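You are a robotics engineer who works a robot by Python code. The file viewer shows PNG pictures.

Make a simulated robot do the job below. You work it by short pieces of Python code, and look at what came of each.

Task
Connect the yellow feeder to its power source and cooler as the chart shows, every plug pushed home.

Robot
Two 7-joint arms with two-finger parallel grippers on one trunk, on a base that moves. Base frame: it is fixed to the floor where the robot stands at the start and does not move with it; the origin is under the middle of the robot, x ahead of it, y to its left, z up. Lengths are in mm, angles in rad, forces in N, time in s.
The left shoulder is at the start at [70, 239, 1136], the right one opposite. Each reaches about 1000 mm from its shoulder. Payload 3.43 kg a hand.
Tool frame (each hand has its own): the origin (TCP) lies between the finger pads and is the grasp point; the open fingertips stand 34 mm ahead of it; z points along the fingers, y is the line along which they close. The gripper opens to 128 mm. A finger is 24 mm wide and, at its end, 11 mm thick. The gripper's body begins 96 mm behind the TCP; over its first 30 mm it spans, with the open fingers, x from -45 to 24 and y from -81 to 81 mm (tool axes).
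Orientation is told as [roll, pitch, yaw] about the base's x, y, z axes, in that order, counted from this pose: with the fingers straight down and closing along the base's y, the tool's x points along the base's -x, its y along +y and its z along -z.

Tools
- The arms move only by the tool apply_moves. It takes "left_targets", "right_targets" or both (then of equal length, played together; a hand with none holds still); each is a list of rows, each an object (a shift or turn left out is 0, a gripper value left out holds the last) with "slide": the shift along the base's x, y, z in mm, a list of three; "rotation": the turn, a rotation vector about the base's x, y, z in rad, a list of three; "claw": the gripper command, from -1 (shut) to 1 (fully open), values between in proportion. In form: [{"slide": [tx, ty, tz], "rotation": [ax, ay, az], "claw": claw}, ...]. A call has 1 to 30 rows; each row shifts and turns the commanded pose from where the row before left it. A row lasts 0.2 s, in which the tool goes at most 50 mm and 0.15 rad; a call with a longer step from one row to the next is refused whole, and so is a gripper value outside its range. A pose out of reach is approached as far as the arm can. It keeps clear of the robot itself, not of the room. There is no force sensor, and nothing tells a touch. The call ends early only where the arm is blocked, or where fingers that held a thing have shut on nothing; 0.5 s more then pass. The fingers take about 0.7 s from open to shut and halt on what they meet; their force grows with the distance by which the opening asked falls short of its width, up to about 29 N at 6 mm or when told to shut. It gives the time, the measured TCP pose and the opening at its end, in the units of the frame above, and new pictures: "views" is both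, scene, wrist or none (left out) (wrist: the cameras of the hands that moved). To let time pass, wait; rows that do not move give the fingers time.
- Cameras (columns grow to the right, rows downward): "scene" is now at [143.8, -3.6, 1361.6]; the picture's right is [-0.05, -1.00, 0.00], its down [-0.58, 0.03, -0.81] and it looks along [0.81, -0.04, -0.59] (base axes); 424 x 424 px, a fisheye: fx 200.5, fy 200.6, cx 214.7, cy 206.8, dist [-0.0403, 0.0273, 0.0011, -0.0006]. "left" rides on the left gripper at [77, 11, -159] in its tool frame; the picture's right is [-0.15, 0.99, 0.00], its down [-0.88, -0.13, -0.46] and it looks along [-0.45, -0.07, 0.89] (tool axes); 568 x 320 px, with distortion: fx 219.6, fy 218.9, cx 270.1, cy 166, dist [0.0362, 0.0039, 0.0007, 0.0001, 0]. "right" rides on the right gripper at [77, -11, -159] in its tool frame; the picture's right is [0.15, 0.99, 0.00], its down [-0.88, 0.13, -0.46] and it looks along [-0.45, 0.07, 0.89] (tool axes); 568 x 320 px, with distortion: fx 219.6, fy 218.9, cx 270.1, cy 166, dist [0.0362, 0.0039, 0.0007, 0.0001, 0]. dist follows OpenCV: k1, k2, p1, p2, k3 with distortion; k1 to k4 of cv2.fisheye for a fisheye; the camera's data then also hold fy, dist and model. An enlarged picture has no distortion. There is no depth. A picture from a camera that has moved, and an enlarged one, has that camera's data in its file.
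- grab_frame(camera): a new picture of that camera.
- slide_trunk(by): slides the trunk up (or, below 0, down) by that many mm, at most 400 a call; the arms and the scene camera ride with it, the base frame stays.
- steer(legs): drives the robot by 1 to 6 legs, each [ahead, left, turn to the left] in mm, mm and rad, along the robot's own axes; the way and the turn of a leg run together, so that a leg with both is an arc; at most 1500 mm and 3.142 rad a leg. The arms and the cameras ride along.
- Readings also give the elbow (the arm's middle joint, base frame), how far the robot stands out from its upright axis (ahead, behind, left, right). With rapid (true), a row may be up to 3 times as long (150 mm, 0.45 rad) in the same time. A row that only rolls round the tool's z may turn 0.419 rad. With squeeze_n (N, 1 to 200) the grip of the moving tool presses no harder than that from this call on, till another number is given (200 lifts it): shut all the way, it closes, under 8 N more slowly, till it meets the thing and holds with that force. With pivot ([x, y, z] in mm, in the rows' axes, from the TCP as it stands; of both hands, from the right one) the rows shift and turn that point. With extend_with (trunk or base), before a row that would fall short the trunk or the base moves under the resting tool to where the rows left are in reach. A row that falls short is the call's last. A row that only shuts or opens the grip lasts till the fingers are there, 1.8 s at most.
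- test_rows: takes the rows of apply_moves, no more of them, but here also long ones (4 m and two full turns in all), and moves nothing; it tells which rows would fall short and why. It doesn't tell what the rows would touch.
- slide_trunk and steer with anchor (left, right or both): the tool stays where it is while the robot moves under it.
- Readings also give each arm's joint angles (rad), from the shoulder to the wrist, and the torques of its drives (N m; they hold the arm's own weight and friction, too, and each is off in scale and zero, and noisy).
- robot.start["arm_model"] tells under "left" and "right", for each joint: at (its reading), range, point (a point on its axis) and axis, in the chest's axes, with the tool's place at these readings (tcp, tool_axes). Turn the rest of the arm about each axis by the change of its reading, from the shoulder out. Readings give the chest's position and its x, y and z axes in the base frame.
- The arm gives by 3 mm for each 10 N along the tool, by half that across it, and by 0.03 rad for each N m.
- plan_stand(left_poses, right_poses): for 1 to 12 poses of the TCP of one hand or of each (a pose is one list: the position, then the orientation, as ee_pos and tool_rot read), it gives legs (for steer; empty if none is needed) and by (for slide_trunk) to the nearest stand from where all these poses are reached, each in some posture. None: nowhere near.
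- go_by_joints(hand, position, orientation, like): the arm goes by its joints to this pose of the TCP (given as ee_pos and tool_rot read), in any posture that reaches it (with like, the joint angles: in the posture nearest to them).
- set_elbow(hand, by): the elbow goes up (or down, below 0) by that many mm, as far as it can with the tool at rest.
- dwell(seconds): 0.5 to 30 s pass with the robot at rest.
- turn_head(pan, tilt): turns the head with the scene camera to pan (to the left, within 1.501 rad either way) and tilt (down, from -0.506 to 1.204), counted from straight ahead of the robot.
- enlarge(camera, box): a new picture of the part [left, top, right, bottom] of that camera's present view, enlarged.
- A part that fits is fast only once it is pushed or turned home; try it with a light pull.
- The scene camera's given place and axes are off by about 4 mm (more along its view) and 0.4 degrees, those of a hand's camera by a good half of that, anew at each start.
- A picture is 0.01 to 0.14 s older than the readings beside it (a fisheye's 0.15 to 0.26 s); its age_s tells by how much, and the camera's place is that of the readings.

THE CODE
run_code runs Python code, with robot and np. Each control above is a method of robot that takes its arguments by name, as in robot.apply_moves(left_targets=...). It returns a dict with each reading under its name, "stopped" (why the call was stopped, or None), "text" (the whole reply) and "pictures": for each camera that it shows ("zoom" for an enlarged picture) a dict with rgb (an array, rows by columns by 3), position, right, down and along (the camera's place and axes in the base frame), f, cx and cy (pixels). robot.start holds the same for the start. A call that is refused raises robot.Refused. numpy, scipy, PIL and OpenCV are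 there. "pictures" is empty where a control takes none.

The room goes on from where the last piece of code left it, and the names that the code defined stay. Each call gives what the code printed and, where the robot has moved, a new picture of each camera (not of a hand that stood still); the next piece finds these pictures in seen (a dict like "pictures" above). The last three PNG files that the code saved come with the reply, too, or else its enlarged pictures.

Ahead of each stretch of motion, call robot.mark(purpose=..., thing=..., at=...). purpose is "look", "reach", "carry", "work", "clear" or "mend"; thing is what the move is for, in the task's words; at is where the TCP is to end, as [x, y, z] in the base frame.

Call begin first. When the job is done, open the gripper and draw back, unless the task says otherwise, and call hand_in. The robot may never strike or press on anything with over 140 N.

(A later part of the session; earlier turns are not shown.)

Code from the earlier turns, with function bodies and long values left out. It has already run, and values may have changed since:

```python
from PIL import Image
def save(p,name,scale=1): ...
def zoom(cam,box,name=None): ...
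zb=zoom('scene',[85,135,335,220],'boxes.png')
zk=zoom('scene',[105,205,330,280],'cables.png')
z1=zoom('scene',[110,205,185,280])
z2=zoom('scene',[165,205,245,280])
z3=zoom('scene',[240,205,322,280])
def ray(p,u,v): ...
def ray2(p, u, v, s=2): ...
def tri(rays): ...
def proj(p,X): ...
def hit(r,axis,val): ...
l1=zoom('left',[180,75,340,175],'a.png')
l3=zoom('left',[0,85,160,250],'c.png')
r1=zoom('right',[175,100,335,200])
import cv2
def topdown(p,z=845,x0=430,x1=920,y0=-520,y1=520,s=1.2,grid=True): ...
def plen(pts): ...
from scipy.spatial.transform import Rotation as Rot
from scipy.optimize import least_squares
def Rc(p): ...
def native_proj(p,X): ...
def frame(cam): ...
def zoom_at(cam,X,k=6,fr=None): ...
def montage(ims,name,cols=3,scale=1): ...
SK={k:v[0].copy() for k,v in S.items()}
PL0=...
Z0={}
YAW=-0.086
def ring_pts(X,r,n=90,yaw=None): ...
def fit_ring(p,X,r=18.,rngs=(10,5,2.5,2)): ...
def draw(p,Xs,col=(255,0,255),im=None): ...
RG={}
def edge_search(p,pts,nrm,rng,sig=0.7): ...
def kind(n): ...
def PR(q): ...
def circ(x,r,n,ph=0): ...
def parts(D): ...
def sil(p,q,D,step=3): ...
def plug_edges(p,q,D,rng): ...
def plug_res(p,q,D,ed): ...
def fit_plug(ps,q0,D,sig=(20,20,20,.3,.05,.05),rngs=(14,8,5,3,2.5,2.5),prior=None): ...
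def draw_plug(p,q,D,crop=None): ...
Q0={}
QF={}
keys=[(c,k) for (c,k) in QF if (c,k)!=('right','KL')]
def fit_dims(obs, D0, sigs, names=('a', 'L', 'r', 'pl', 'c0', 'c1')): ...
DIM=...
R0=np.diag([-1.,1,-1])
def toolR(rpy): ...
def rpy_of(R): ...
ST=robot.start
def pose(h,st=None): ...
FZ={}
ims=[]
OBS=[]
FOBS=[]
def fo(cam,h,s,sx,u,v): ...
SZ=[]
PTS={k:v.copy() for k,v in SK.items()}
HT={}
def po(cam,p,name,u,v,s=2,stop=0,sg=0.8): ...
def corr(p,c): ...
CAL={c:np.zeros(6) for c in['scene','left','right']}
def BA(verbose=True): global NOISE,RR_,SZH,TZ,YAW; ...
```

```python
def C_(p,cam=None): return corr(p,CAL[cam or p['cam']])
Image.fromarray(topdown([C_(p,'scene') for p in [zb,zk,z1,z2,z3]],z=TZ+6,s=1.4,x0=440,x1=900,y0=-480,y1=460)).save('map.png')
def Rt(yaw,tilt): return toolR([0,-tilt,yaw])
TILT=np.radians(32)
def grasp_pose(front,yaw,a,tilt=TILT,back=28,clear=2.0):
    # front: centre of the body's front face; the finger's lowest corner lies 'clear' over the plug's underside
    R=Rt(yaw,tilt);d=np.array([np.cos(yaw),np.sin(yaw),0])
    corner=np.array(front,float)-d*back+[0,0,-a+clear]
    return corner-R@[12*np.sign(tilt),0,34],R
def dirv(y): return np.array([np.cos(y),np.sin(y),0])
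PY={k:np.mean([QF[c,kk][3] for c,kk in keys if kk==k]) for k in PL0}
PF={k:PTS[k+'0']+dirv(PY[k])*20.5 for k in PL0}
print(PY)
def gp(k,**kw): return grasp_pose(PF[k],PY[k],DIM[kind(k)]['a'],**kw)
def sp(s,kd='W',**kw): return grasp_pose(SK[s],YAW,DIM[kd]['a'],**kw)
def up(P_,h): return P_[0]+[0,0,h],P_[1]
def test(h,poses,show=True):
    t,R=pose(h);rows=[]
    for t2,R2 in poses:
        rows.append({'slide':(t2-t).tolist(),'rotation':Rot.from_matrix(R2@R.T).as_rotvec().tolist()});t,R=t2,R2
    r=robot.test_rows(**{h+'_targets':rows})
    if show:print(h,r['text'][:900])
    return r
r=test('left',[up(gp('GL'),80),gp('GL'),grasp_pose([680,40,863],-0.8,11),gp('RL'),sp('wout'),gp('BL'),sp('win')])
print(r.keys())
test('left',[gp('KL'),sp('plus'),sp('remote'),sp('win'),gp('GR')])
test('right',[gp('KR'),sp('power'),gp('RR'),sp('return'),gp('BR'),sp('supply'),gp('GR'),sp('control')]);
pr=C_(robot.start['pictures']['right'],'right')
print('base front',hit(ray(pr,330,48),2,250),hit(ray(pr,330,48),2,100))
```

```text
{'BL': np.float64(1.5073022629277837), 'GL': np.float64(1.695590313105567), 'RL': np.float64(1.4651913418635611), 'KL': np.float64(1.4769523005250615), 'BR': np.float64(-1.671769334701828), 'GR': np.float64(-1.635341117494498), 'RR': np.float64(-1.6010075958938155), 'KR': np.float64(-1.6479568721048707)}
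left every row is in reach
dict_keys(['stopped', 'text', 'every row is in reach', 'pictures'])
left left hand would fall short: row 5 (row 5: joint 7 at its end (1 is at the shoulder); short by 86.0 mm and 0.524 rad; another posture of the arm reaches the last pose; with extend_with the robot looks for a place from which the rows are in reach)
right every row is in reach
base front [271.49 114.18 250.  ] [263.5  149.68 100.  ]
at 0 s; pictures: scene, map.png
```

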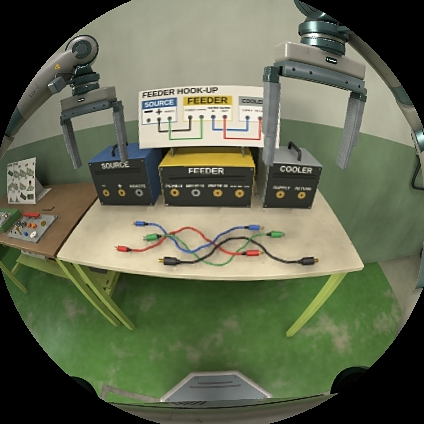

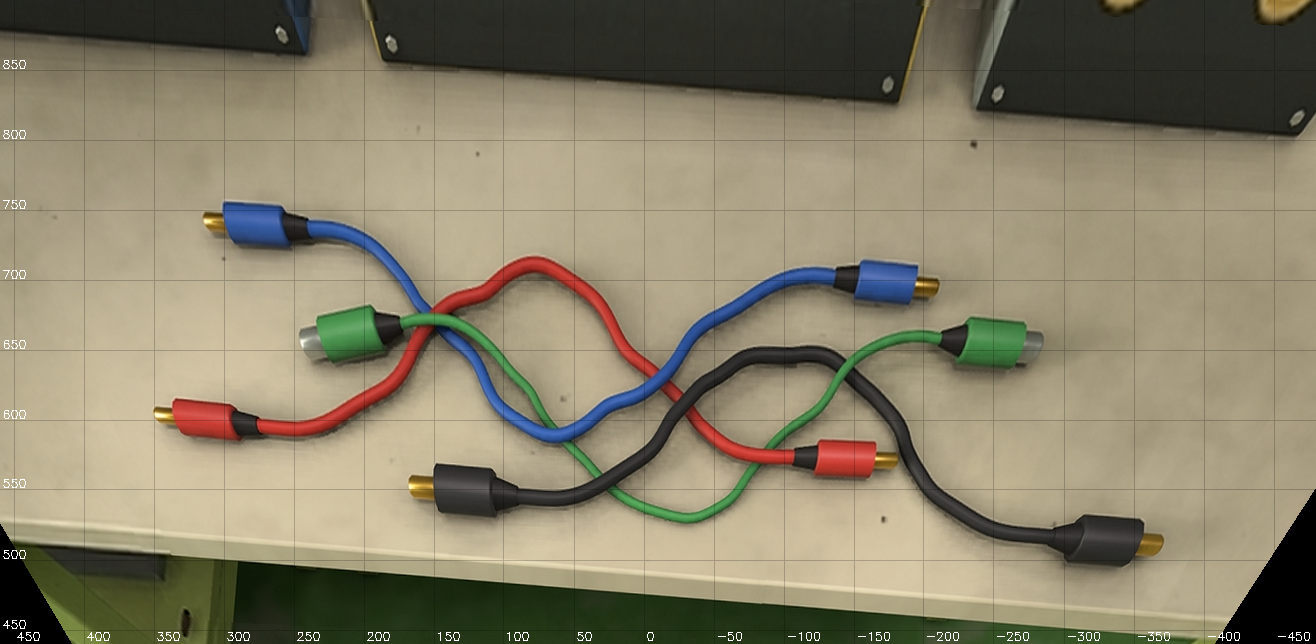

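```python
from scipy.interpolate import PchipInterpolator
CLAW={'left':1.,'right':1.}
def cw(w): return float(np.clip(2*w/128-1,-1,1))
def W(P_,claw=None,d=(0,0,0)): return np.r_[P_[0]+np.array(d,float),rpy_of(P_[1]),np.nan if claw is None else claw]
def curve(h,wps,vmax,wmax):
    t,R=pose(h);A=np.array([np.r_[t,rpy_of(R),CLAW[h]]]+list(wps),float)
    for i in range(1,len(A)):
        if np.isnan(A[i,6]):A[i,6]=A[i-1,6]
    dl=np.maximum(np.maximum(np.linalg.norm(np.diff(A[:,:3],axis=0),axis=1)/vmax,np.linalg.norm(np.diff(A[:,3:6],axis=0),axis=1)/wmax),1e-3)
    s=np.r_[0,dl.cumsum()];B=PchipInterpolator(s,A)(np.linspace(0,s[-1],600))
    Rs=Rot.from_euler('xyz',B[:,3:6])
    c=np.r_[0,np.maximum(np.linalg.norm(np.diff(B[:,:3],axis=0),axis=1)/vmax,(Rs[1:]*Rs[:-1].inv()).magnitude()/wmax).cumsum()+1e-9*np.arange(1,600)]
    return B,c
def rows_of(B,c,n,ramp=2):
    tt=np.linspace(0,n,n*20+1);v=np.minimum(1,np.minimum(tt,n-tt)/ramp);u=np.r_[0,np.cumsum((v[1:]+v[:-1])/2)];u=u[::20]/u[-1]*c[-1]
    A=np.stack([np.interp(u,c,B[:,k]) for k in range(7)],1);Rs=Rot.from_euler('xyz',A[:,3:6]);rv=(Rs[1:]*Rs[:-1].inv()).as_rotvec()
    return [{'slide':(A[i+1,:3]-A[i,:3]).tolist(),'rotation':rv[i].tolist(),'claw':float(np.clip(A[i+1,6],-1,1))} for i in range(n)]
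STOP=0;LOG=[]
def take(r,hs=('left','right')):
    global ST,STOP
    ST={**ST,**r};STOP+=1;LOG.append({k:v for k,v in ST.items() if k not in('pictures','arm_model')})
    for h in hs:print(h,'t',r['t'],np.array(r[h+'_ee_pos']),np.array(r[h+'_tool_rot']).tolist(),'w',r[h+'_grip_width'],'q',np.array(r[h+'_joint angles']))
    if r['stopped']:print('STOPPED',r['stopped'])
    return r
def go(vmax=42,wmax=0.135,ramp=2,dry=False,**hw):
    kw={k:hw.pop(k) for k in list(hw) if k not in('left','right')}
    cs={h:curve(h,w,vmax,wmax) for h,w in hw.items()};n=int(np.ceil(max(c[-1] for _,c in cs.values())+ramp))
    rows={h+'_targets':rows_of(B,c,n,ramp) for h,(B,c) in cs.items()}
    assert n<=30,n
    tr=robot.test_rows(**rows)
    if dry or 'every row is in reach' not in tr['text']:
        print(n,'rows:',tr['text'])
        if dry:return
        raise RuntimeError('not in reach')
    r=robot.apply_moves(**rows,**kw)
    for h in hw:CLAW[h]=rows[h+'_targets'][-1]['claw']
    take(r,hw)
    for h,w in hw.items():print('  rows',n,'err',pose(h)[0]-w[-1][:3],(np.array(r[h+'_tool_rot'])-w[-1][3:6]).round(3).tolist())
    return r
def grip(**hc):
    kw={k:hc.pop(k) for k in list(hc) if k not in('left','right')}
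    r=robot.apply_moves(**{h+'_targets':[{'claw':c}] for h,c in hc.items()},**kw);CLAW.update(hc);return take(r,hc)
def mark(purpose,thing,P_): robot.mark(purpose=purpose,thing=thing,at=[round(float(v),1) for v in (P_[0] if isinstance(P_,tuple) else P_[:3])])
g=gp('GL',back=24,clear=3)
mark('reach','green cable plug',g)
t0=pose('left')[0]
go(left=[np.r_[635,215,1060,0,-0.42,1.25,cw(60)],W(g,cw(42),(0,0,50))]);
print(ST['text'])
```

```text
left t 4.5 [656.1 195.2 941.5] [0.004, -0.56, 1.693] w 43.2 q [ 1.89  0.27 -2.09  1.45 -1.41  1.72 -0.4 ]
  rows 16 err [0.19 0.67 0.06] [0.004, -0.001, -0.003]
t: 4.5
left_ee_pos: [656.1, 195.2, 941.5]
left_tool_rot: [0.004, -0.56, 1.693]
left_grip_width: 43.2
left_joint angles: [1.894, 0.274, -2.089, 1.447, -1.41, 1.721, -0.401]
left_joint torques: [28.49, 0.49, 7.52, -3.04, -0.28, 0.44, 0.0]
left_elbow: [472.9, 327.2, 1258.3]
right_ee_pos: [412.1, -162.1, 1279.5]
right_tool_rot: [-0.002, 0.002, 0.001]
right_grip_width: 128.0
right_joint angles: [2.173, 0.599, -1.223, 1.862, -0.827, 2.007, -1.613]
right_joint torques: [20.72, -2.75, 9.93, -4.27, -0.03, -0.03, -0.04]
right_elbow: [368.3, -455.3, 1355.4]
left joints allow a turn about the tool's z of: [2.618, -3.491]
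trunk travel left (down, up): [-616.0, 324.0]
robot x, y, heading: [2.3, -0.2, -0.001]
stands out: [732.0, 299.0, 412.0, 534.0]
chest position: [4.5, -0.4, 1136.3]
chest axes: [[1.0, 0.0, -0.0043], [0.0, 1.0, 0.0005], [0.0043, -0.0005, 1.0]]
head pan, tilt: [-0.045, 0.621]
at 5 s; pictures: scene, left
```

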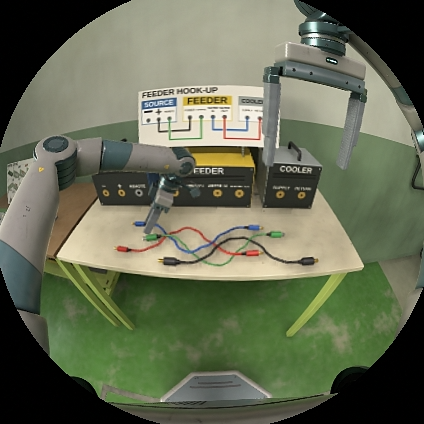

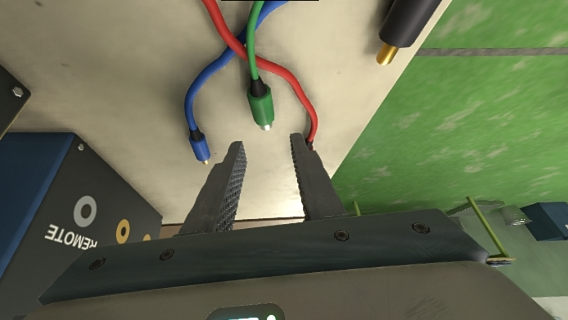

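```python
def see_socket(cam,k,fr=None,zk=None,add=True,rngs=(12,6,3,2)):
    fr=fr or frame(cam)
    d=np.linalg.norm(SK[k]-fr['position']);p=zoom_at(cam,SK[k],zk or (6 if d>260 else 5),fr)
    if p is None:return
    pc=C_(p);X,e,n=fit_ring(pc,SK[k],18,rngs)
    print(cam,k,'ring at',X,'diff',X-SK[k],'res',round(e,2),n)
    if add and e<0.3 and n>60:
        OBS.append((cam,STOP,p,k,proj(pc,X),0.5));SZ.append((cam,STOP,p,k,np.linalg.norm(X-pc['position']),0.006 if d>400 else 0.003))
    return draw(pc,ring_pts(X,18,180)),X
def see_plug(cam,name,q0,fr=None,zk=None,add=None,sig=(4,4,4,.1,.03,.04),rngs=(16,10,6,4,3,2.5)):
    fr=fr or frame(cam);D=DIM[kind(name)];q0=np.array(q0,float);c=q0[:3]-PR(q0)[:,0]*20.5
    d=np.linalg.norm(c-fr['position']);p=zoom_at(cam,c,zk or float(np.clip(d/60,3,6)),fr)
    if p is None:return
    pc=C_(p);pc['mask']=finger_masks(pc)
    q,e,n=fit_plug([pc],q0,D,sig=sig,rngs=rngs)
    print(cam,name,q[:3],q[3:].round(3).tolist(),'diff',q[:3]-q0[:3],'res',e,n)
    if add and e<0.6: OBS.append((cam,STOP,p,add,proj(pc,q[:3]-PR(q)[:,0]*20.5),0.8))
    return draw_plug(pc,q,D),q,pc
def finger_masks(p): return []
def q_of(k,pitch=0): return np.r_[PTS[k+'0']+dirv(PY[k])*20.5-[0,0,20.5*pitch],PY[k],pitch,0]
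fr=frame('left')
o=[see_plug('left','GL',q_of('GL',.08),fr,add='GL0'),see_plug('left','BL',q_of('BL'),fr,add='BL0'),see_plug('left','KL',q_of('KL'),fr,add='KL0'),see_socket('left','remote',fr),see_socket('left','plus',fr)]
montage([x[0] for x in o],'a.png',3)
BA()
```

```text
left GL [654.22 226.15 862.89] [1.687, 0.11, 0.082] diff [2.27 0.03 0.19] res 0.22 143
left BL [741.38 302.05 855.01] [1.512, -0.026, -0.049] diff [ 4.09  7.77 -5.77] res 0.23 130
left KL [549.96 143.9  866.72] [1.489, 0.014, -0.029] diff [ 4.4  -1.21  2.23] res 0.14 199
left remote ring at [871.63 301.92 924.41] diff [ 1.66  1.33 -0.81] res 0.08 90
left plus ring at [879.24 391.64 924.13] diff [ 2.07  1.65 -1.02] res 0.07 90
cost 21.4 n 110 tz,sz,yaw,d0,rr,fw,fg [850.1838, 924.4113, -0.0813, 844.646, 18.0627, 11.5793, 0.6067] sd [0.63 0.69 0.   0.74 0.03 0.1  0.19]
scene [-1.89 -0.78  4.45] [-0.52 -5.66  4.49]
left [ 1.55 -3.17  0.71] [ 0.94 -1.92  0.74]
right [ 5.67 -0.14 -0.56] [-3.14  0.9   1.49]
minus [886.66 481.   924.42]
plus [879.38 391.47 924.38]
remote [871.97 301.82 924.47]
power [858.66 137.3  924.38]
control [851.35  47.82 924.43]
win [844.09 -41.64 924.43]
supply [ 822.52 -305.67  924.44]
return [ 814.37 -405.51  924.33]
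wout [ 836.76 -131.29  924.42]
BL0 [737.79 274.86 859.51]
GL0 [655.99 206.68 863.83]
RL0 [598.56 309.66 859.41]
KL0 [544.89 124.95 863.03]
BR0 [ 696.86 -171.1   859.38]
GR0 [ 650.71 -244.32  861.63]
RR0 [ 571.06 -141.93  859.45]
KR0 [ 509.79 -323.66  863.01]
s1 [724.32 305.27 850.16]
s2 [ 535.03 -173.78  850.11]
s3 [ 807.46 -239.04  850.17]
s4 [622.95  58.81 850.12]
at 5 s; pictures: a.png
```

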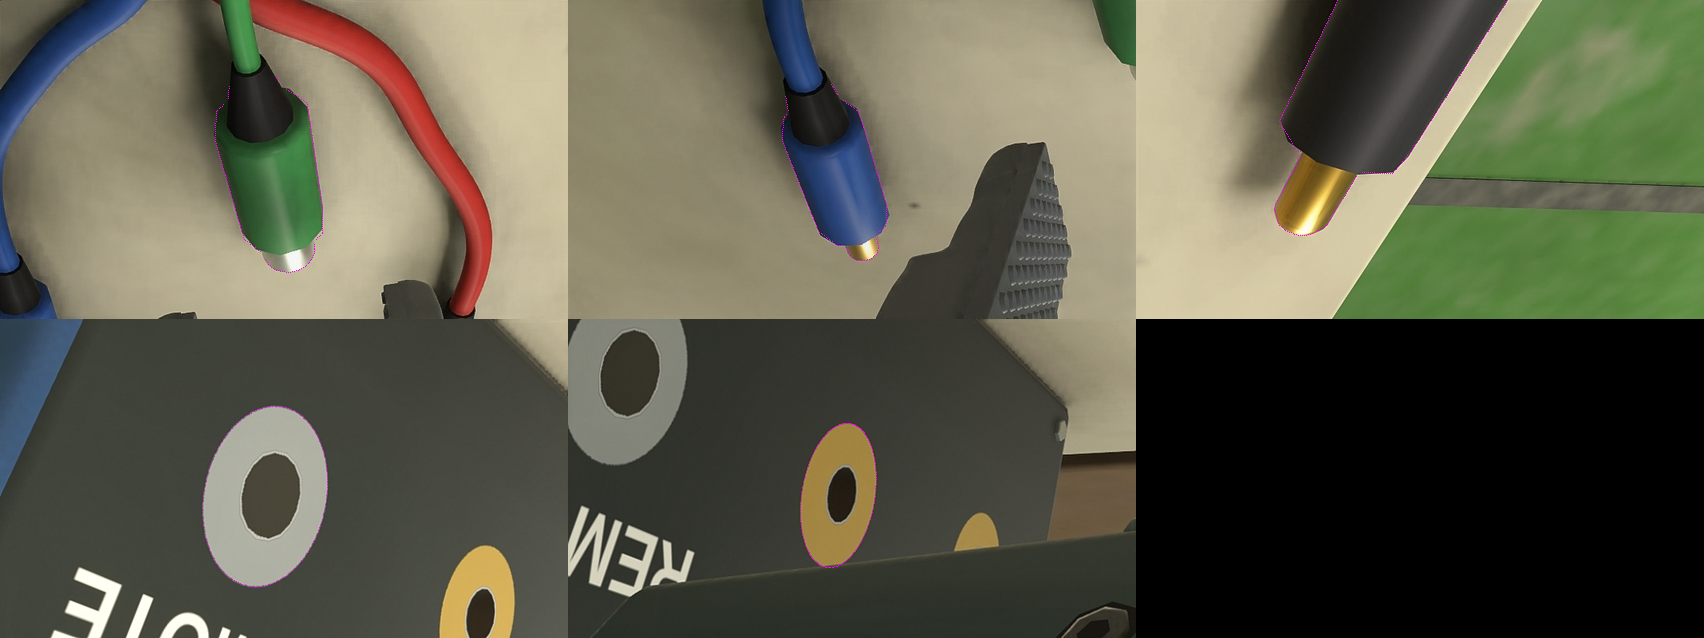

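```python
PF={k:PTS[k+'0']+dirv(PY[k])*20.5 for k in PL0}
g=gp('GL',back=25,clear=3)
mark('reach','green cable plug',g)
go(left=[W(g,cw(40))],vmax=25);
grip(left=-1)
o=see_plug('left','GL',q_of('GL',.1));save({'rgb':o[0]},'a.png',1.5)
```

```text
left t 5.9 [655.9 193.8 892.5] [-0.004, -0.56, 1.699] w 39.9 q [ 1.83  0.26 -2.13  1.44 -1.45  1.66 -0.37]
  rows 5 err [-1.62 -0.64  1.56] [-0.004, -0.001, 0.003]
left t 6.5 [656.8 193.6 891.2] [-0.001, -0.563, 1.697] w 22.2 q [ 1.83  0.26 -2.13  1.44 -1.45  1.66 -0.37]
left GL [653.29 227.05 861.34] [1.684, 0.089, 0.028] diff [-0.15  0.02 -0.44] res 0.58 108
at 7 s; pictures: scene, left, a.png
```

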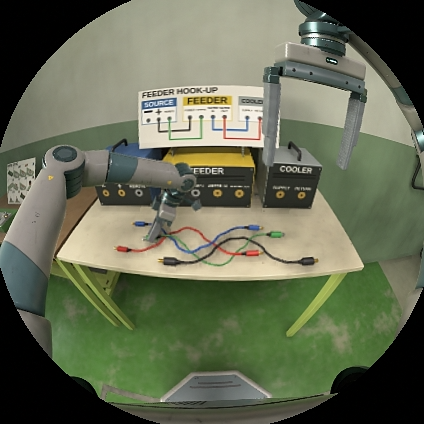

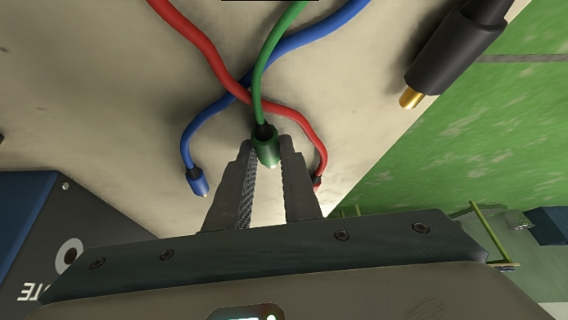

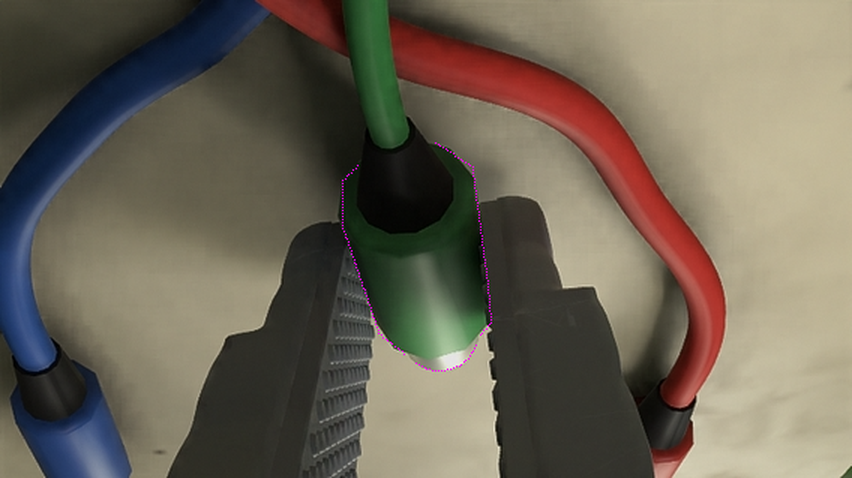

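```python
def moved(P_,c_old,c_new,dyaw):
    Rz=Rot.from_euler('z',dyaw).as_matrix();return np.array(c_new,float)+Rz@(P_[0]-np.array(c_old,float)),Rz@P_[1]
c0=PTS['GL0'].copy()
gl=moved(g,c0,[660,72,c0[2]],-0.25)
mark('carry','green cable plug (off the red and blue cables)',gl)
go(left=[W(g,None,(0,-12,32)),W(moved(g,c0,[662,130,c0[2]],-0.12),None,(0,0,48)),W(gl,None,(0,0,18))],vmax=28);
def smap(name='map.png',z=None):
    ps=[C_(zoom('scene',b),'scene') for b in ([85,165,340,290],[105,185,190,275],[170,185,255,275],[240,185,325,275])]
    Image.fromarray(topdown(ps,z=z or TZ+6,s=1.3,x0=440,x1=1000,y0=-500,y1=480)).save(name);return ps
smap();
```

```text
left t 8.8 [657.3  60.8 909.9] [0.002, -0.558, 1.444] w 22.2 q [ 1.82  0.02 -2.05  1.35 -1.46  1.68 -0.47]
  rows 9 err [-1.16  1.04  0.96] [0.002, 0.001, -0.002]
at 9 s; pictures: scene, left, map.png
```

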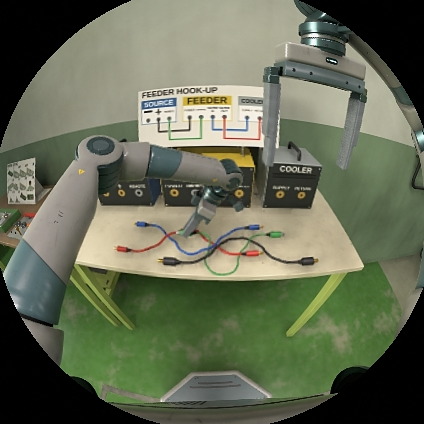

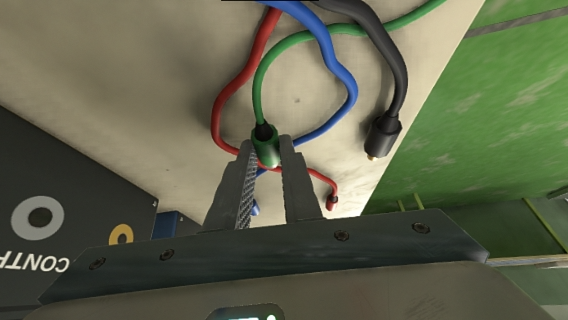

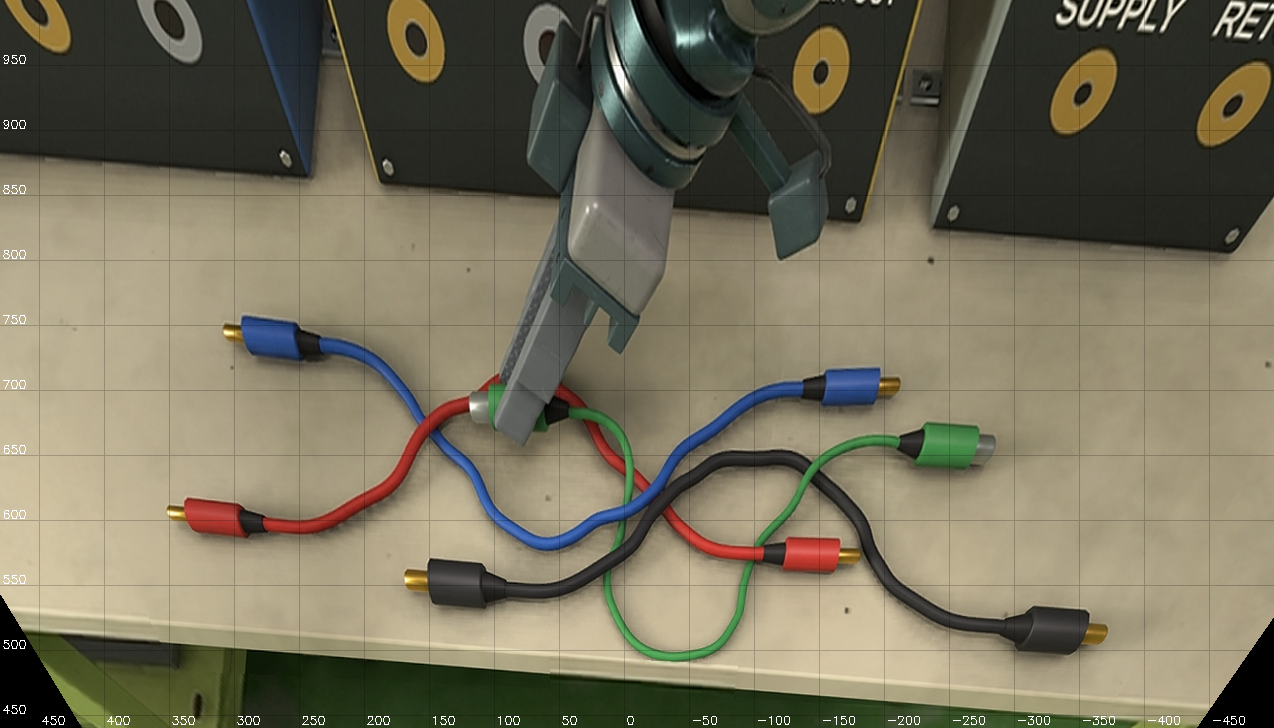

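```python
fr=frame('left');see_socket('left','control',fr)
gl=(gl[0]+[-3,0,0.3],gl[1])
mark('carry','green cable plug (off the red and blue cables)',gl)
go(left=[W(gl)],vmax=20);
mark('clear','green cable plug',up(gl,45))
grip(left=cw(42))
g=gp('RL')
mark('reach','red cable plug',g)
go(left=[W(gl,None,(0,0,38)),W(gl,None,(-30,115,62)),W(g,None,(0,-3,35)),W(g)],vmax=38);
o=see_plug('left','RL',q_of('RL'),add='RL0');save({'rgb':o[0]},'a.png',1.5)
smap();
```

```text
left control ring at [850.63  46.09 924.35] diff [-0.72 -1.72 -0.08] res 0.28 90
left t 9.9 [655.8  61.  892.1] [0.001, -0.558, 1.444] w 22.2 q [ 1.8   0.01 -2.08  1.34 -1.47  1.65 -0.46]
  rows 3 err [0.34 1.24 0.86] [0.001, 0.001, -0.002]
left t 10.4 [654.6  59.7 891.1] [-0.002, -0.552, 1.442] w 42.0 q [ 1.8   0.02 -2.07  1.35 -1.47  1.65 -0.46]
left t 13.2 [597.3 295.2 887.3] [-0.004, -0.566, 1.476] w 42.0 q [ 1.92  0.53 -2.21  1.85 -1.64  1.57 -0.42]
  rows 11 err [ 0.36  0.8  -0.07] [-0.004, -0.007, 0.011]
left RL [600.77 329.12 860.8 ] [1.478, 0.017, 0.071] diff [ 0.05 -0.93  1.39] res 0.35 113
at 13 s; pictures: scene, left, a.png, map.png
```

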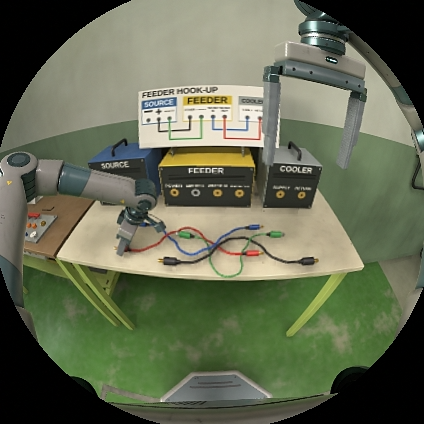

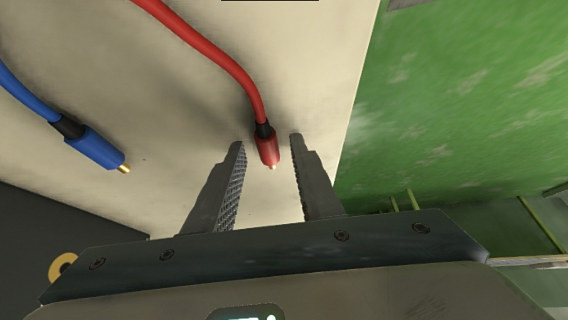

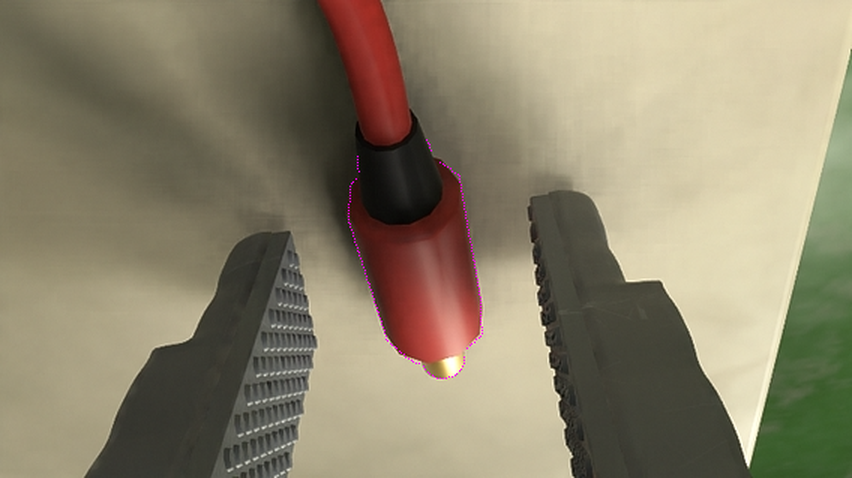

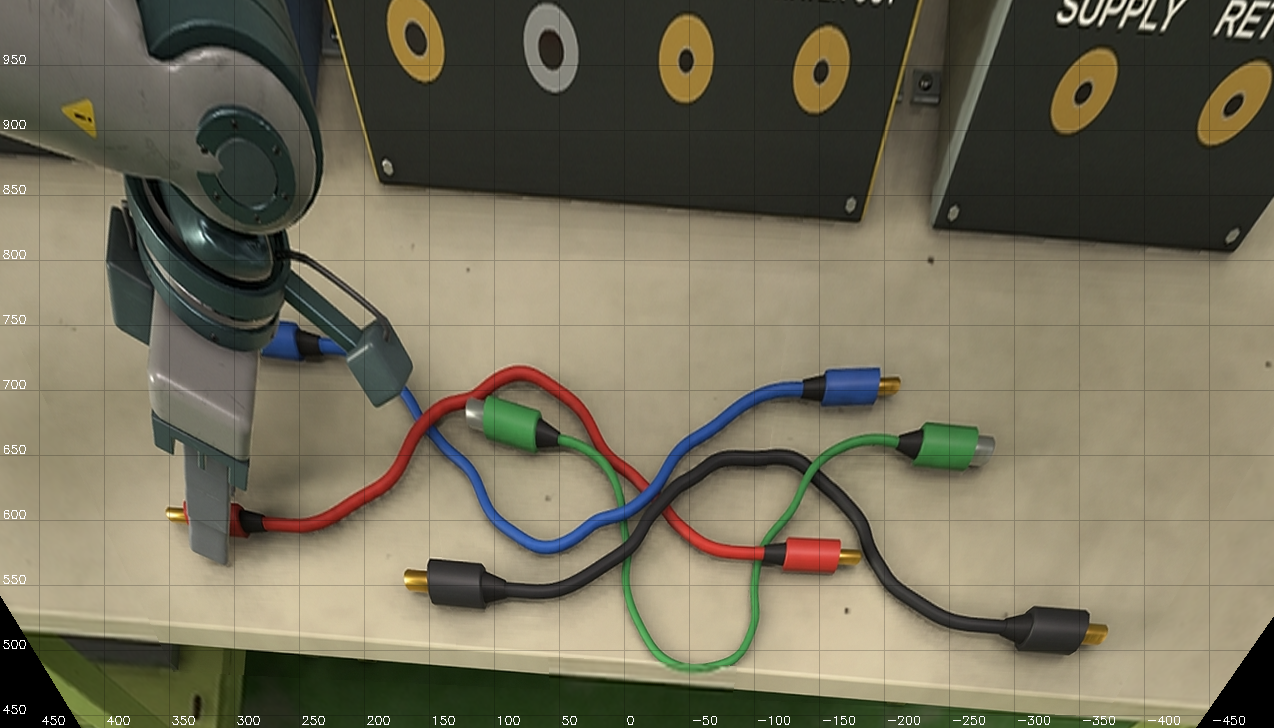

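```python
def boxes():
    B=[]
    for h in('left','right'):
        t,R=pose(h);w=ST[h+'_grip_width']/2
        for s in(-1,1):
            for z0,z1_,th in((-5,35.,12),(-96,-5,20)):
                B.append((t,R,np.array([-13,min(s*(w-.8),s*(w+th)),z0]),np.array([13,max(s*(w-.8),s*(w+th)),z1_])))
        B.append((t,R,np.array([-45,-81,-160]),np.array([24,81,-96])))
    return B
def occluded(p,X):
    occ=np.zeros(len(X),bool)
    for t,R,lo,hi in p.get('boxes',[]):
        o=(p['position']-t)@R;d=(X-t)@R-o
        with np.errstate(divide='ignore',invalid='ignore'):
            a=(lo-o)/d;b=(hi-o)/d
        t0=np.minimum(a,b).max(1);t1=np.maximum(a,b).min(1);occ|=(t0<t1)&(t0<1)&(t1>0)
    return occ
def sil(p,q,D,step=3):
    out=[];X=[];R=PR(q);Vs=[V@R.T+q[:3] for V in parts(D)];uvs=[proj(p,V).astype(np.float32) for V in Vs]
    hs=[cv2.convexHull(u,returnPoints=False).ravel() for u in uvs]
    cabl=proj(p,np.vstack([circ(-D['L']-16,5,12),circ(-D['L']-30,5.5,12)])@R.T+q[:3]).astype(np.float32)
    polys=[u[h] for u,h in zip(uvs,hs)]+[cv2.convexHull(cabl)]
    for k,(u,h) in enumerate(zip(uvs,hs)):
        acc=step/2
        for i,j in zip(h,np.roll(h,-1)):
            l=np.linalg.norm(u[j]-u[i])
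            while acc<l:
                t=acc/l;m=u[i]*(1-t)+u[j]*t;acc+=step
                if any(cv2.pointPolygonTest(pl,(float(m[0]),float(m[1])),True)>-2 for kk,pl in enumerate(polys) if kk!=k):continue
                d=(u[j]-u[i])/l;out.append((k,i,j,m,np.array([d[1],-d[0]])));X.append(Vs[k][i]*(1-t)+Vs[k][j]*t)
            acc-=l
    oc=occluded(p,np.array(X))
    return [o for o,c in zip(out,oc) if not c]
def parts(D):
    k=1/np.cos(np.pi/8);ph=np.pi/8
    body=np.vstack([circ(0,D['a']*k,8,ph),circ(-D['L']+1.5,D['a']*k,8,ph),circ(-D['L'],(D['a']-1.3)*k,8,ph)])
    pin=np.vstack([circ(0,D['r'],24),circ(D['pl']-D.get('ch',2.5),D['r'],24),circ(D['pl'],D['r']-D.get('cr',1.8),24)])
    cone=np.vstack([circ(-D['L'],D['c0'],24),circ(-D['L']-D.get('cl',16),D['c1'],24)])
    return [body,pin,cone]
def shot(cam,X,zk=None,fr=None):
    fr=fr or frame(cam);d=np.linalg.norm(X-fr['position']);p=zoom_at(cam,X,zk or float(np.clip(d/55,3,6)),fr)
    if p is None:return None
    pc=C_(p);pc['boxes']=boxes();pc['raw']=p;pc['stop']=STOP;return pc
def see_plug(cam,name,q0,fr=None,zk=None,add=None,sig=(4,4,4,.1,.03,.04),rngs=(16,10,6,4,3,2.5)):
    D=DIM[kind(name)];q0=np.array(q0,float);pc=shot(cam,q0[:3]-PR(q0)[:,0]*20.5,zk,fr)
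    if pc is None:return
    q,e,n=fit_plug([pc],q0,D,sig=sig,rngs=rngs)
    print(cam,name,q[:3],q[3:].round(3).tolist(),'diff',q[:3]-q0[:3],'res',e,n)
    if add and e<0.6: OBS.append((cam,STOP,pc['raw'],add,proj(pc,q[:3]-PR(q)[:,0]*20.5),0.8))
    return draw_plug(pc,q,D),q,pc
oR=see_plug('left','RL',q_of('RL'));oB=see_plug('left','BL',q_of('BL'),add='BL0',zk=3.2)
for it in range(3):
    obs=[(o[2],fit_plug([o[2]],o[1],DIM['W'],sig=(2,2,.5,.03,.005,.02),rngs=(5,3),prior=q_of(k))[0],q_of(k)) for o,k in((oR,'RL'),(oB,'BL'))]
    for c,k in [('left','BL'),('left','RL'),('right','BR'),('right','RR'),('left','BR')]:
        pc=C_(Z0[c,k]);obs.append((pc,fit_plug([pc],q_of(k),DIM['W'],sig=(1,1,.5,.03,.005,.02),rngs=(5,3))[0],q_of(k)))
    DIM['W']=fit_dims(obs,{'cl':16,'cr':1.8,**DIM['W']},(1,1,.4,.03,.004,.02),names=('a','L','r','pl','c0','c1','cr'))
    print(DIM['W'])
grip(left=-1)
o1=see_plug('left','RL',q_of('RL'));o2=see_plug('scene','RL',q_of('RL'),rngs=(5,3,2))
montage([oB[0],o1[0],o2[0]],'a.png',2,1.5)
```

```text
left RL [600.81 329.35 860.63] [1.479, 0.015, 0.089] diff [ 0.09 -0.7   1.22] res 0.32 129
left BL [739.1  287.46 859.41] [1.422, 0.018, 0.009] diff [ 0.01 -7.85 -0.1 ] res 0.23 189
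{'cl': 16, 'cr': 1.57, 'a': 9.21, 'L': 40.55, 'r': 4.25, 'pl': 18.08, 'c0': 7.01, 'c1': 4.9}
{'cl': 16, 'cr': 1.46, 'a': 9.22, 'L': 40.4, 'r': 4.25, 'pl': 18.07, 'c0': 7.02, 'c1': 4.93}
{'cl': 16, 'cr': 1.43, 'a': 9.22, 'L': 40.24, 'r': 4.25, 'pl': 18.05, 'c0': 7.03, 'c1': 4.95}
left t 13.7 [597.5 295.2 887.2] [0.0, -0.564, 1.474] w 18.3 q [ 1.92  0.53 -2.21  1.85 -1.64  1.57 -0.42]
left RL [602.01 328.98 860.95] [1.461, 0.001, 0.023] diff [ 1.29 -1.07  1.54] res 0.31 64
scene RL [601.22 329.41 859.82] [1.454, 0.001, -0.002] diff [ 0.5  -0.63  0.4 ] res 0.15 28
at 14 s; pictures: scene, left, a.png
```

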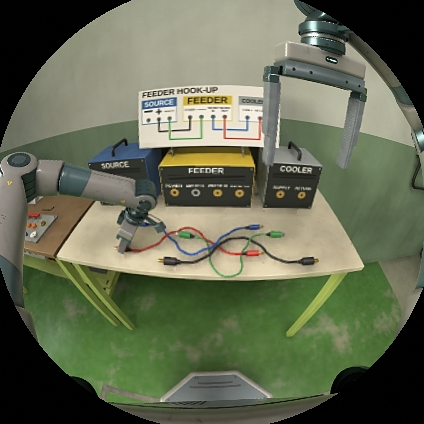

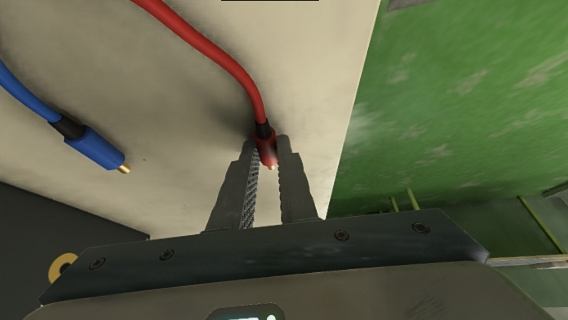

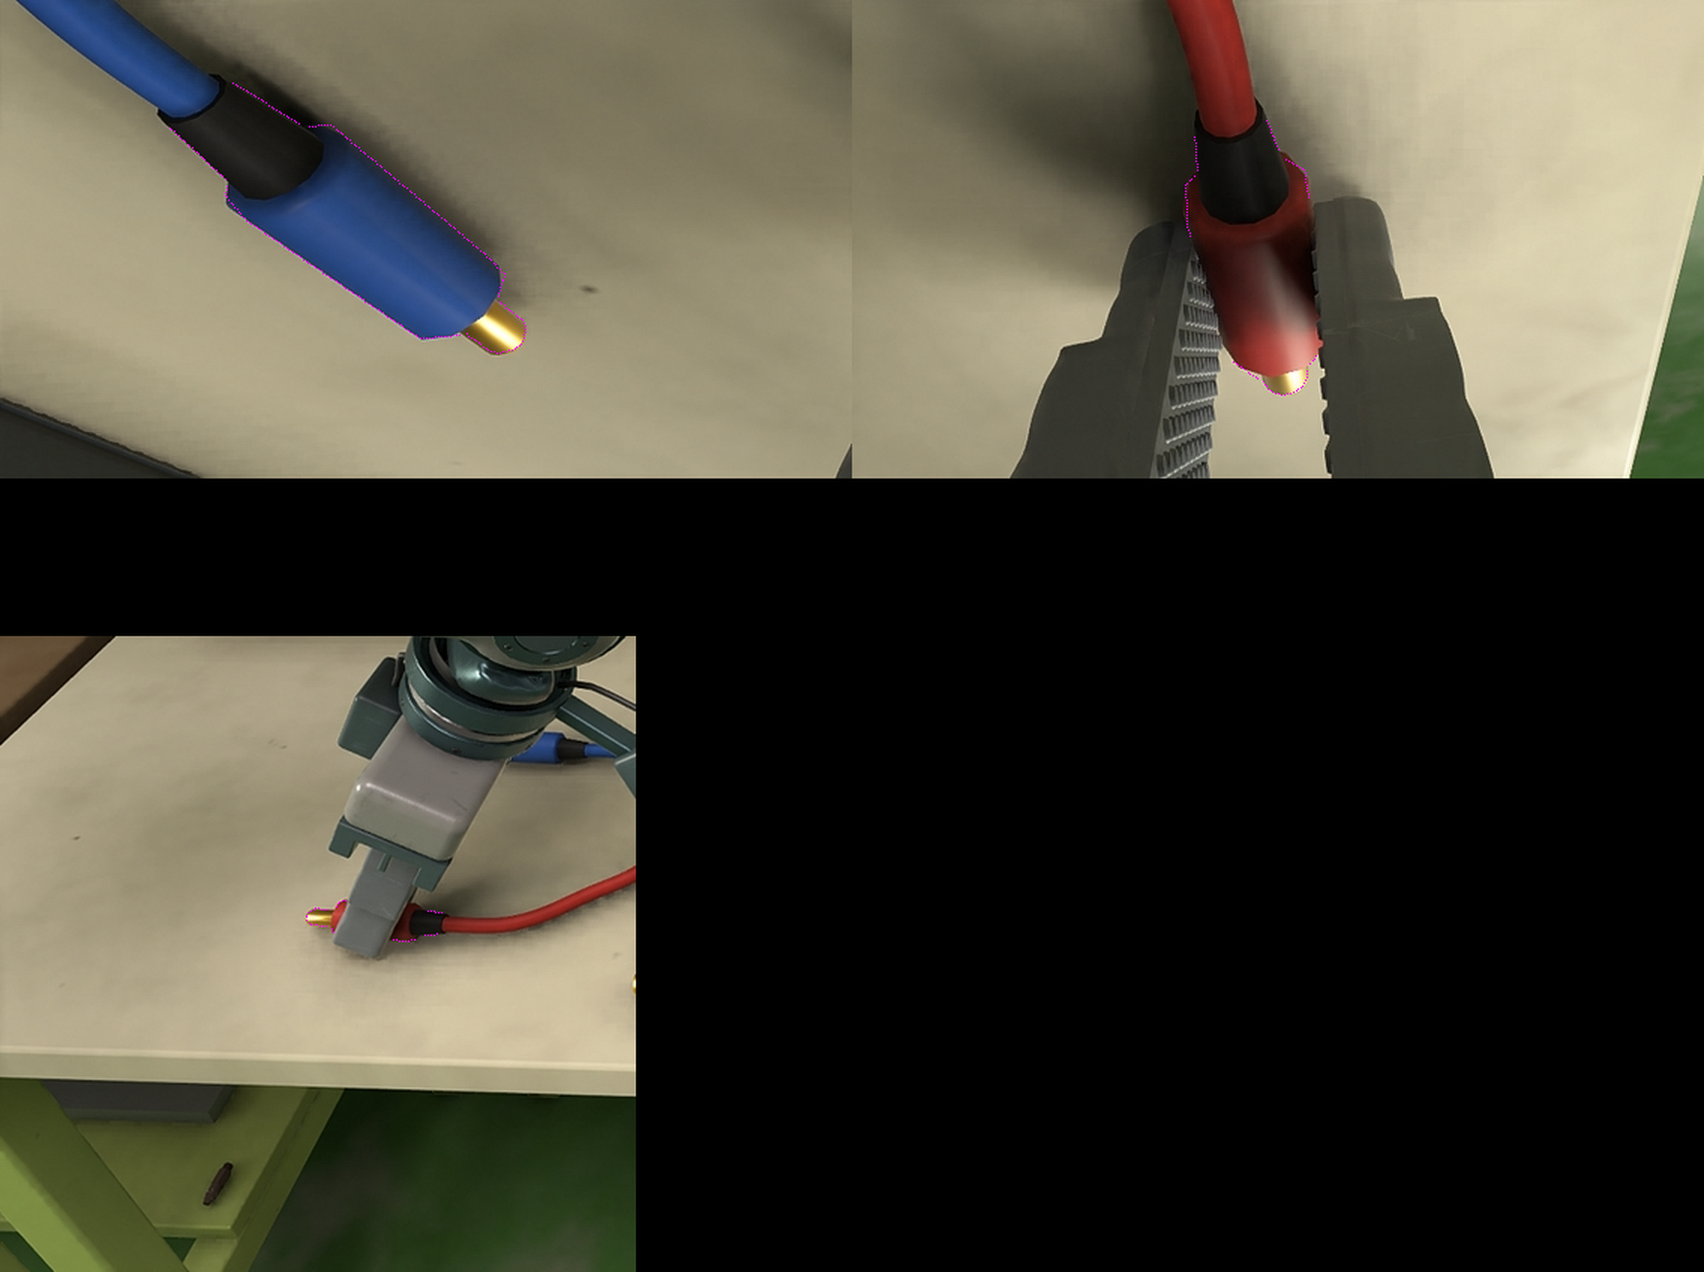

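```python
OBS[:]=[o for o in OBS if not(o[3]=='BL0' and o[1]>1)]
DIM['W'].update(a=9.24,L=40,r=4.25,pl=18,c0=7,c1=5,cl=17,cr=1.4)
for kd in'GK':DIM[kd].update(L=40,cl=17)
DIM['G'].update(pl=16,r=7.5);DIM['K'].update(pl=20)
HELD={};HQ={}
def set_held(h,name,q):
    t,R=pose(h);HELD[h]=name;HQ[h]=(R.T@(q[:3]-t),R.T@PR(q));print('in hand',HQ[h][0],'axis',HQ[h][1][:,0].round(3).tolist())
def held_q(h):
    t,R=pose(h);return np.r_[t+R@HQ[h][0],Rot.from_matrix(R@HQ[h][1]).as_euler('ZYX')]
def plug_pose(h,front,yaw,pitch=0):
    # tool pose that puts the held plug's front at 'front' along yaw, closing line level
    ax=HQ[h][1][:,0];tilt=np.arctan2(ax[2],-ax[0]);R=Rt(yaw,tilt-pitch)
    return np.array(front,float)-R@HQ[h][0],R
def ins(h,s,gap): return plug_pose(h,SK[s]-dirv(YAW)*gap,YAW)
q,e,n=fit_plug([o1[2],o2[2]],o1[1],DIM['W'],sig=(2,2,.5,.02,.005,.02),rngs=(4,3),prior=q_of('RL'));print(q,e,n)
set_held('left','RL',q)
pre=ins('left','wout',32)
mark('carry','red cable plug to feeder WATER OUT',pre)
go(left=[W(g,None,(4,-12,50)),W(plug_pose('left',[690,215,1010],0.95)),W(plug_pose('left',[765,30,1020],0.3)),W(pre,None,(-18,22,30)),W(pre)],vmax=36);
smap();
```

```text
[602.34 330.65 859.79   1.46  -0.     0.  ] 0.94 95
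in hand [-15.57  -1.39  42.28] axis [-0.847, -0.013, 0.531]
left t 18.0 [ 767.2 -126.6  952.6] [-0.004, -0.556, -0.082] w 18.2 q [ 1.8  -0.07 -1.91  1.2  -1.77  1.12 -1.85]
  rows 19 err [-2.25 -2.19  0.63] [-0.004, 0.004, -0.001]
at 18 s; pictures: scene, left, map.png
```

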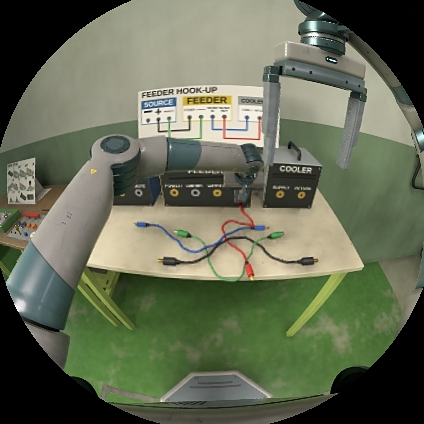

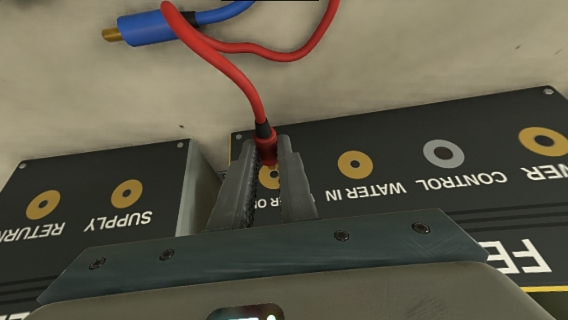

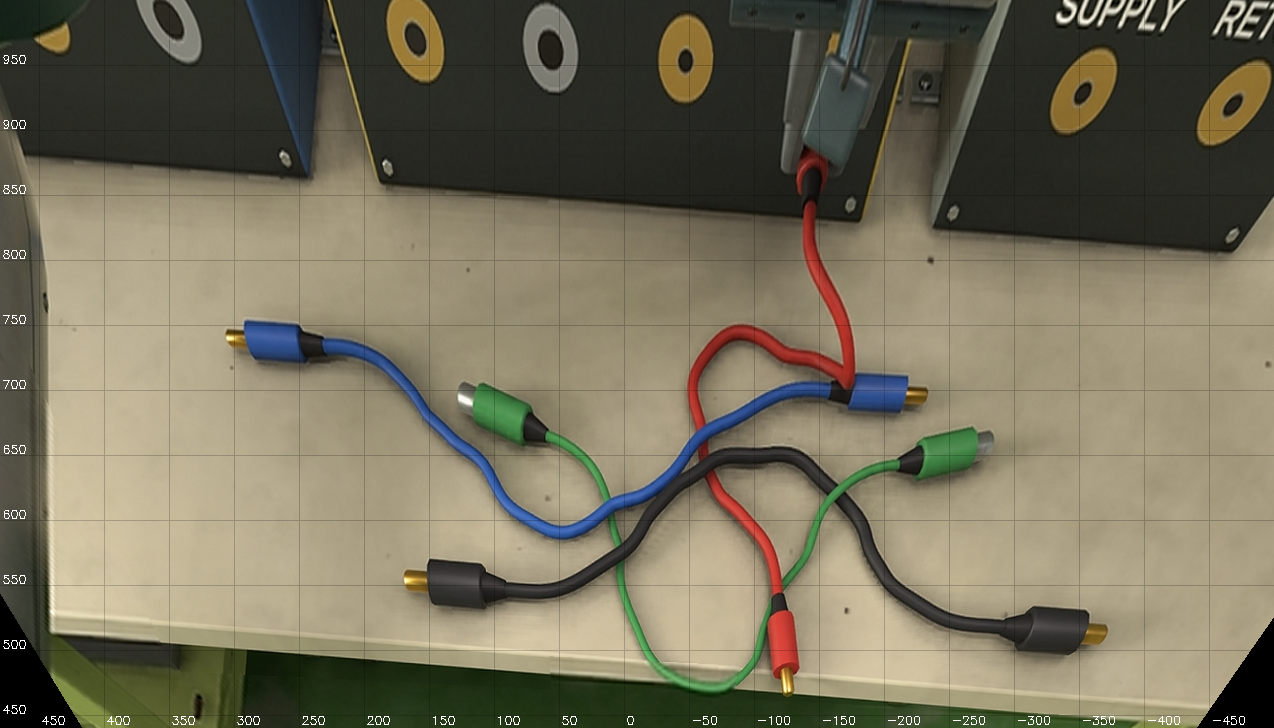

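```python
def fit_ring2(p,X,r=18.,rngs=(12,6,3,2),polys=(),sig=30.,rin=None):
    X0=np.array(X,float);X=X0.copy()
    for rng in rngs:
        Pn=ring_pts(X,r,180);uv=proj(p,Pn);tg=np.roll(uv,-1,0)-np.roll(uv,1,0);nr=np.stack([tg[:,1],-tg[:,0]],1);nr/=np.linalg.norm(nr,axis=1)[:,None]
        E,ok=edge_search(p,uv,nr,rng);ok&=~occluded(p,Pn)
        for pl in polys: ok&=np.array([cv2.pointPolygonTest(pl,(float(a),float(b)),True)<-4 for a,b in uv])
        s=least_squares(lambda x:np.r_[(((proj(p,ring_pts(x,r,180))-E)*nr).sum(1))[ok],(x-X0)/sig],X,loss='cauchy',f_scale=max(0.4,rng/6));X=s.x
    return X,round(float(np.median(np.abs(s.fun))),2),int(ok.sum())
def plug_polys(p,q,D): return [cv2.convexHull(proj(p,V@PR(q).T+q[:3]).astype(np.float32)) for V in parts(D)]
fr=frame('left')
for k in['win','control','supply','return']:see_socket('left',k,fr)
BA(False)
print({k:SK[k] for k in['win','wout']})
qh=held_q('left');pc=shot('left',qh[:3]-dirv(YAW)*5,4.2,fr)
q,e,n=fit_plug([pc],qh,DIM['W'],sig=(1.5,1.5,1.5,.02,.05,.03),rngs=(8,5,3,2.5));print('plug',q,q[3:].round(3).tolist(),'pred',qh,e,n)
X,e,n=fit_ring2(pc,SK['wout'],polys=plug_polys(pc,q,DIM['W']));print('ring',X,X-SK['wout'],e,n)
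Xh,e,n=fit_ring2(pc,SK['wout'],r=4.75,polys=plug_polys(pc,q,DIM['W']),rngs=(8,5,3),sig=1);print('hole',Xh,Xh-SK['wout'],e,n)
im=draw_plug(pc,q,DIM['W']);im=draw(pc,ring_pts(SK['wout'],18,180),(0,255,255),im);save({'rgb':im},'a.png',2.5)
pw=shot('left',SK['win'],6,fr);save(pw,'b.png',2)
ps=shot('scene',qh[:3],6);save({'rgb':draw_plug(ps,q,DIM['W'])},'c.png',2)
```

```text
left win ring at [842.76 -42.94 925.79] diff [-1.33 -1.3   1.36] res 0.16 90
left control ring at [849.9   46.22 926.01] diff [-1.45 -1.6   1.58] res 0.17 90
left supply ring at [ 820.65 -305.19  926.1 ] diff [-1.87  0.47  1.65] res 0.14 90
left return ring at [ 813.06 -404.81  925.81] diff [-1.31  0.7   1.48] res 0.13 90
cost 28.2 n 127 tz,sz,yaw,d0,rr,fw,fg [850.4571, 924.6293, -0.082, 844.6336, 18.0792, 11.5748, 0.6037] sd [0.47 0.45 0.   0.45 0.03 0.1  0.16]
{'win': array([844.04, -42.35, 924.6 ]), 'wout': array([ 836.67, -131.83,  924.64])}
plug [ 802.75 -130.31  925.12   -0.08   -0.01    0.02] [-0.084, -0.012, 0.019] pred [ 802.49 -131.07  924.91   -0.1     0.     -0.  ] 0.44 77
ring [ 835.52 -132.29  925.68] [-1.14 -0.46  1.04] 0.09 46
hole [ 829.53 -131.47  928.79] [-7.14  0.35  4.15] 0.09 127
at 18 s; pictures: a.png, b.png, c.png
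```

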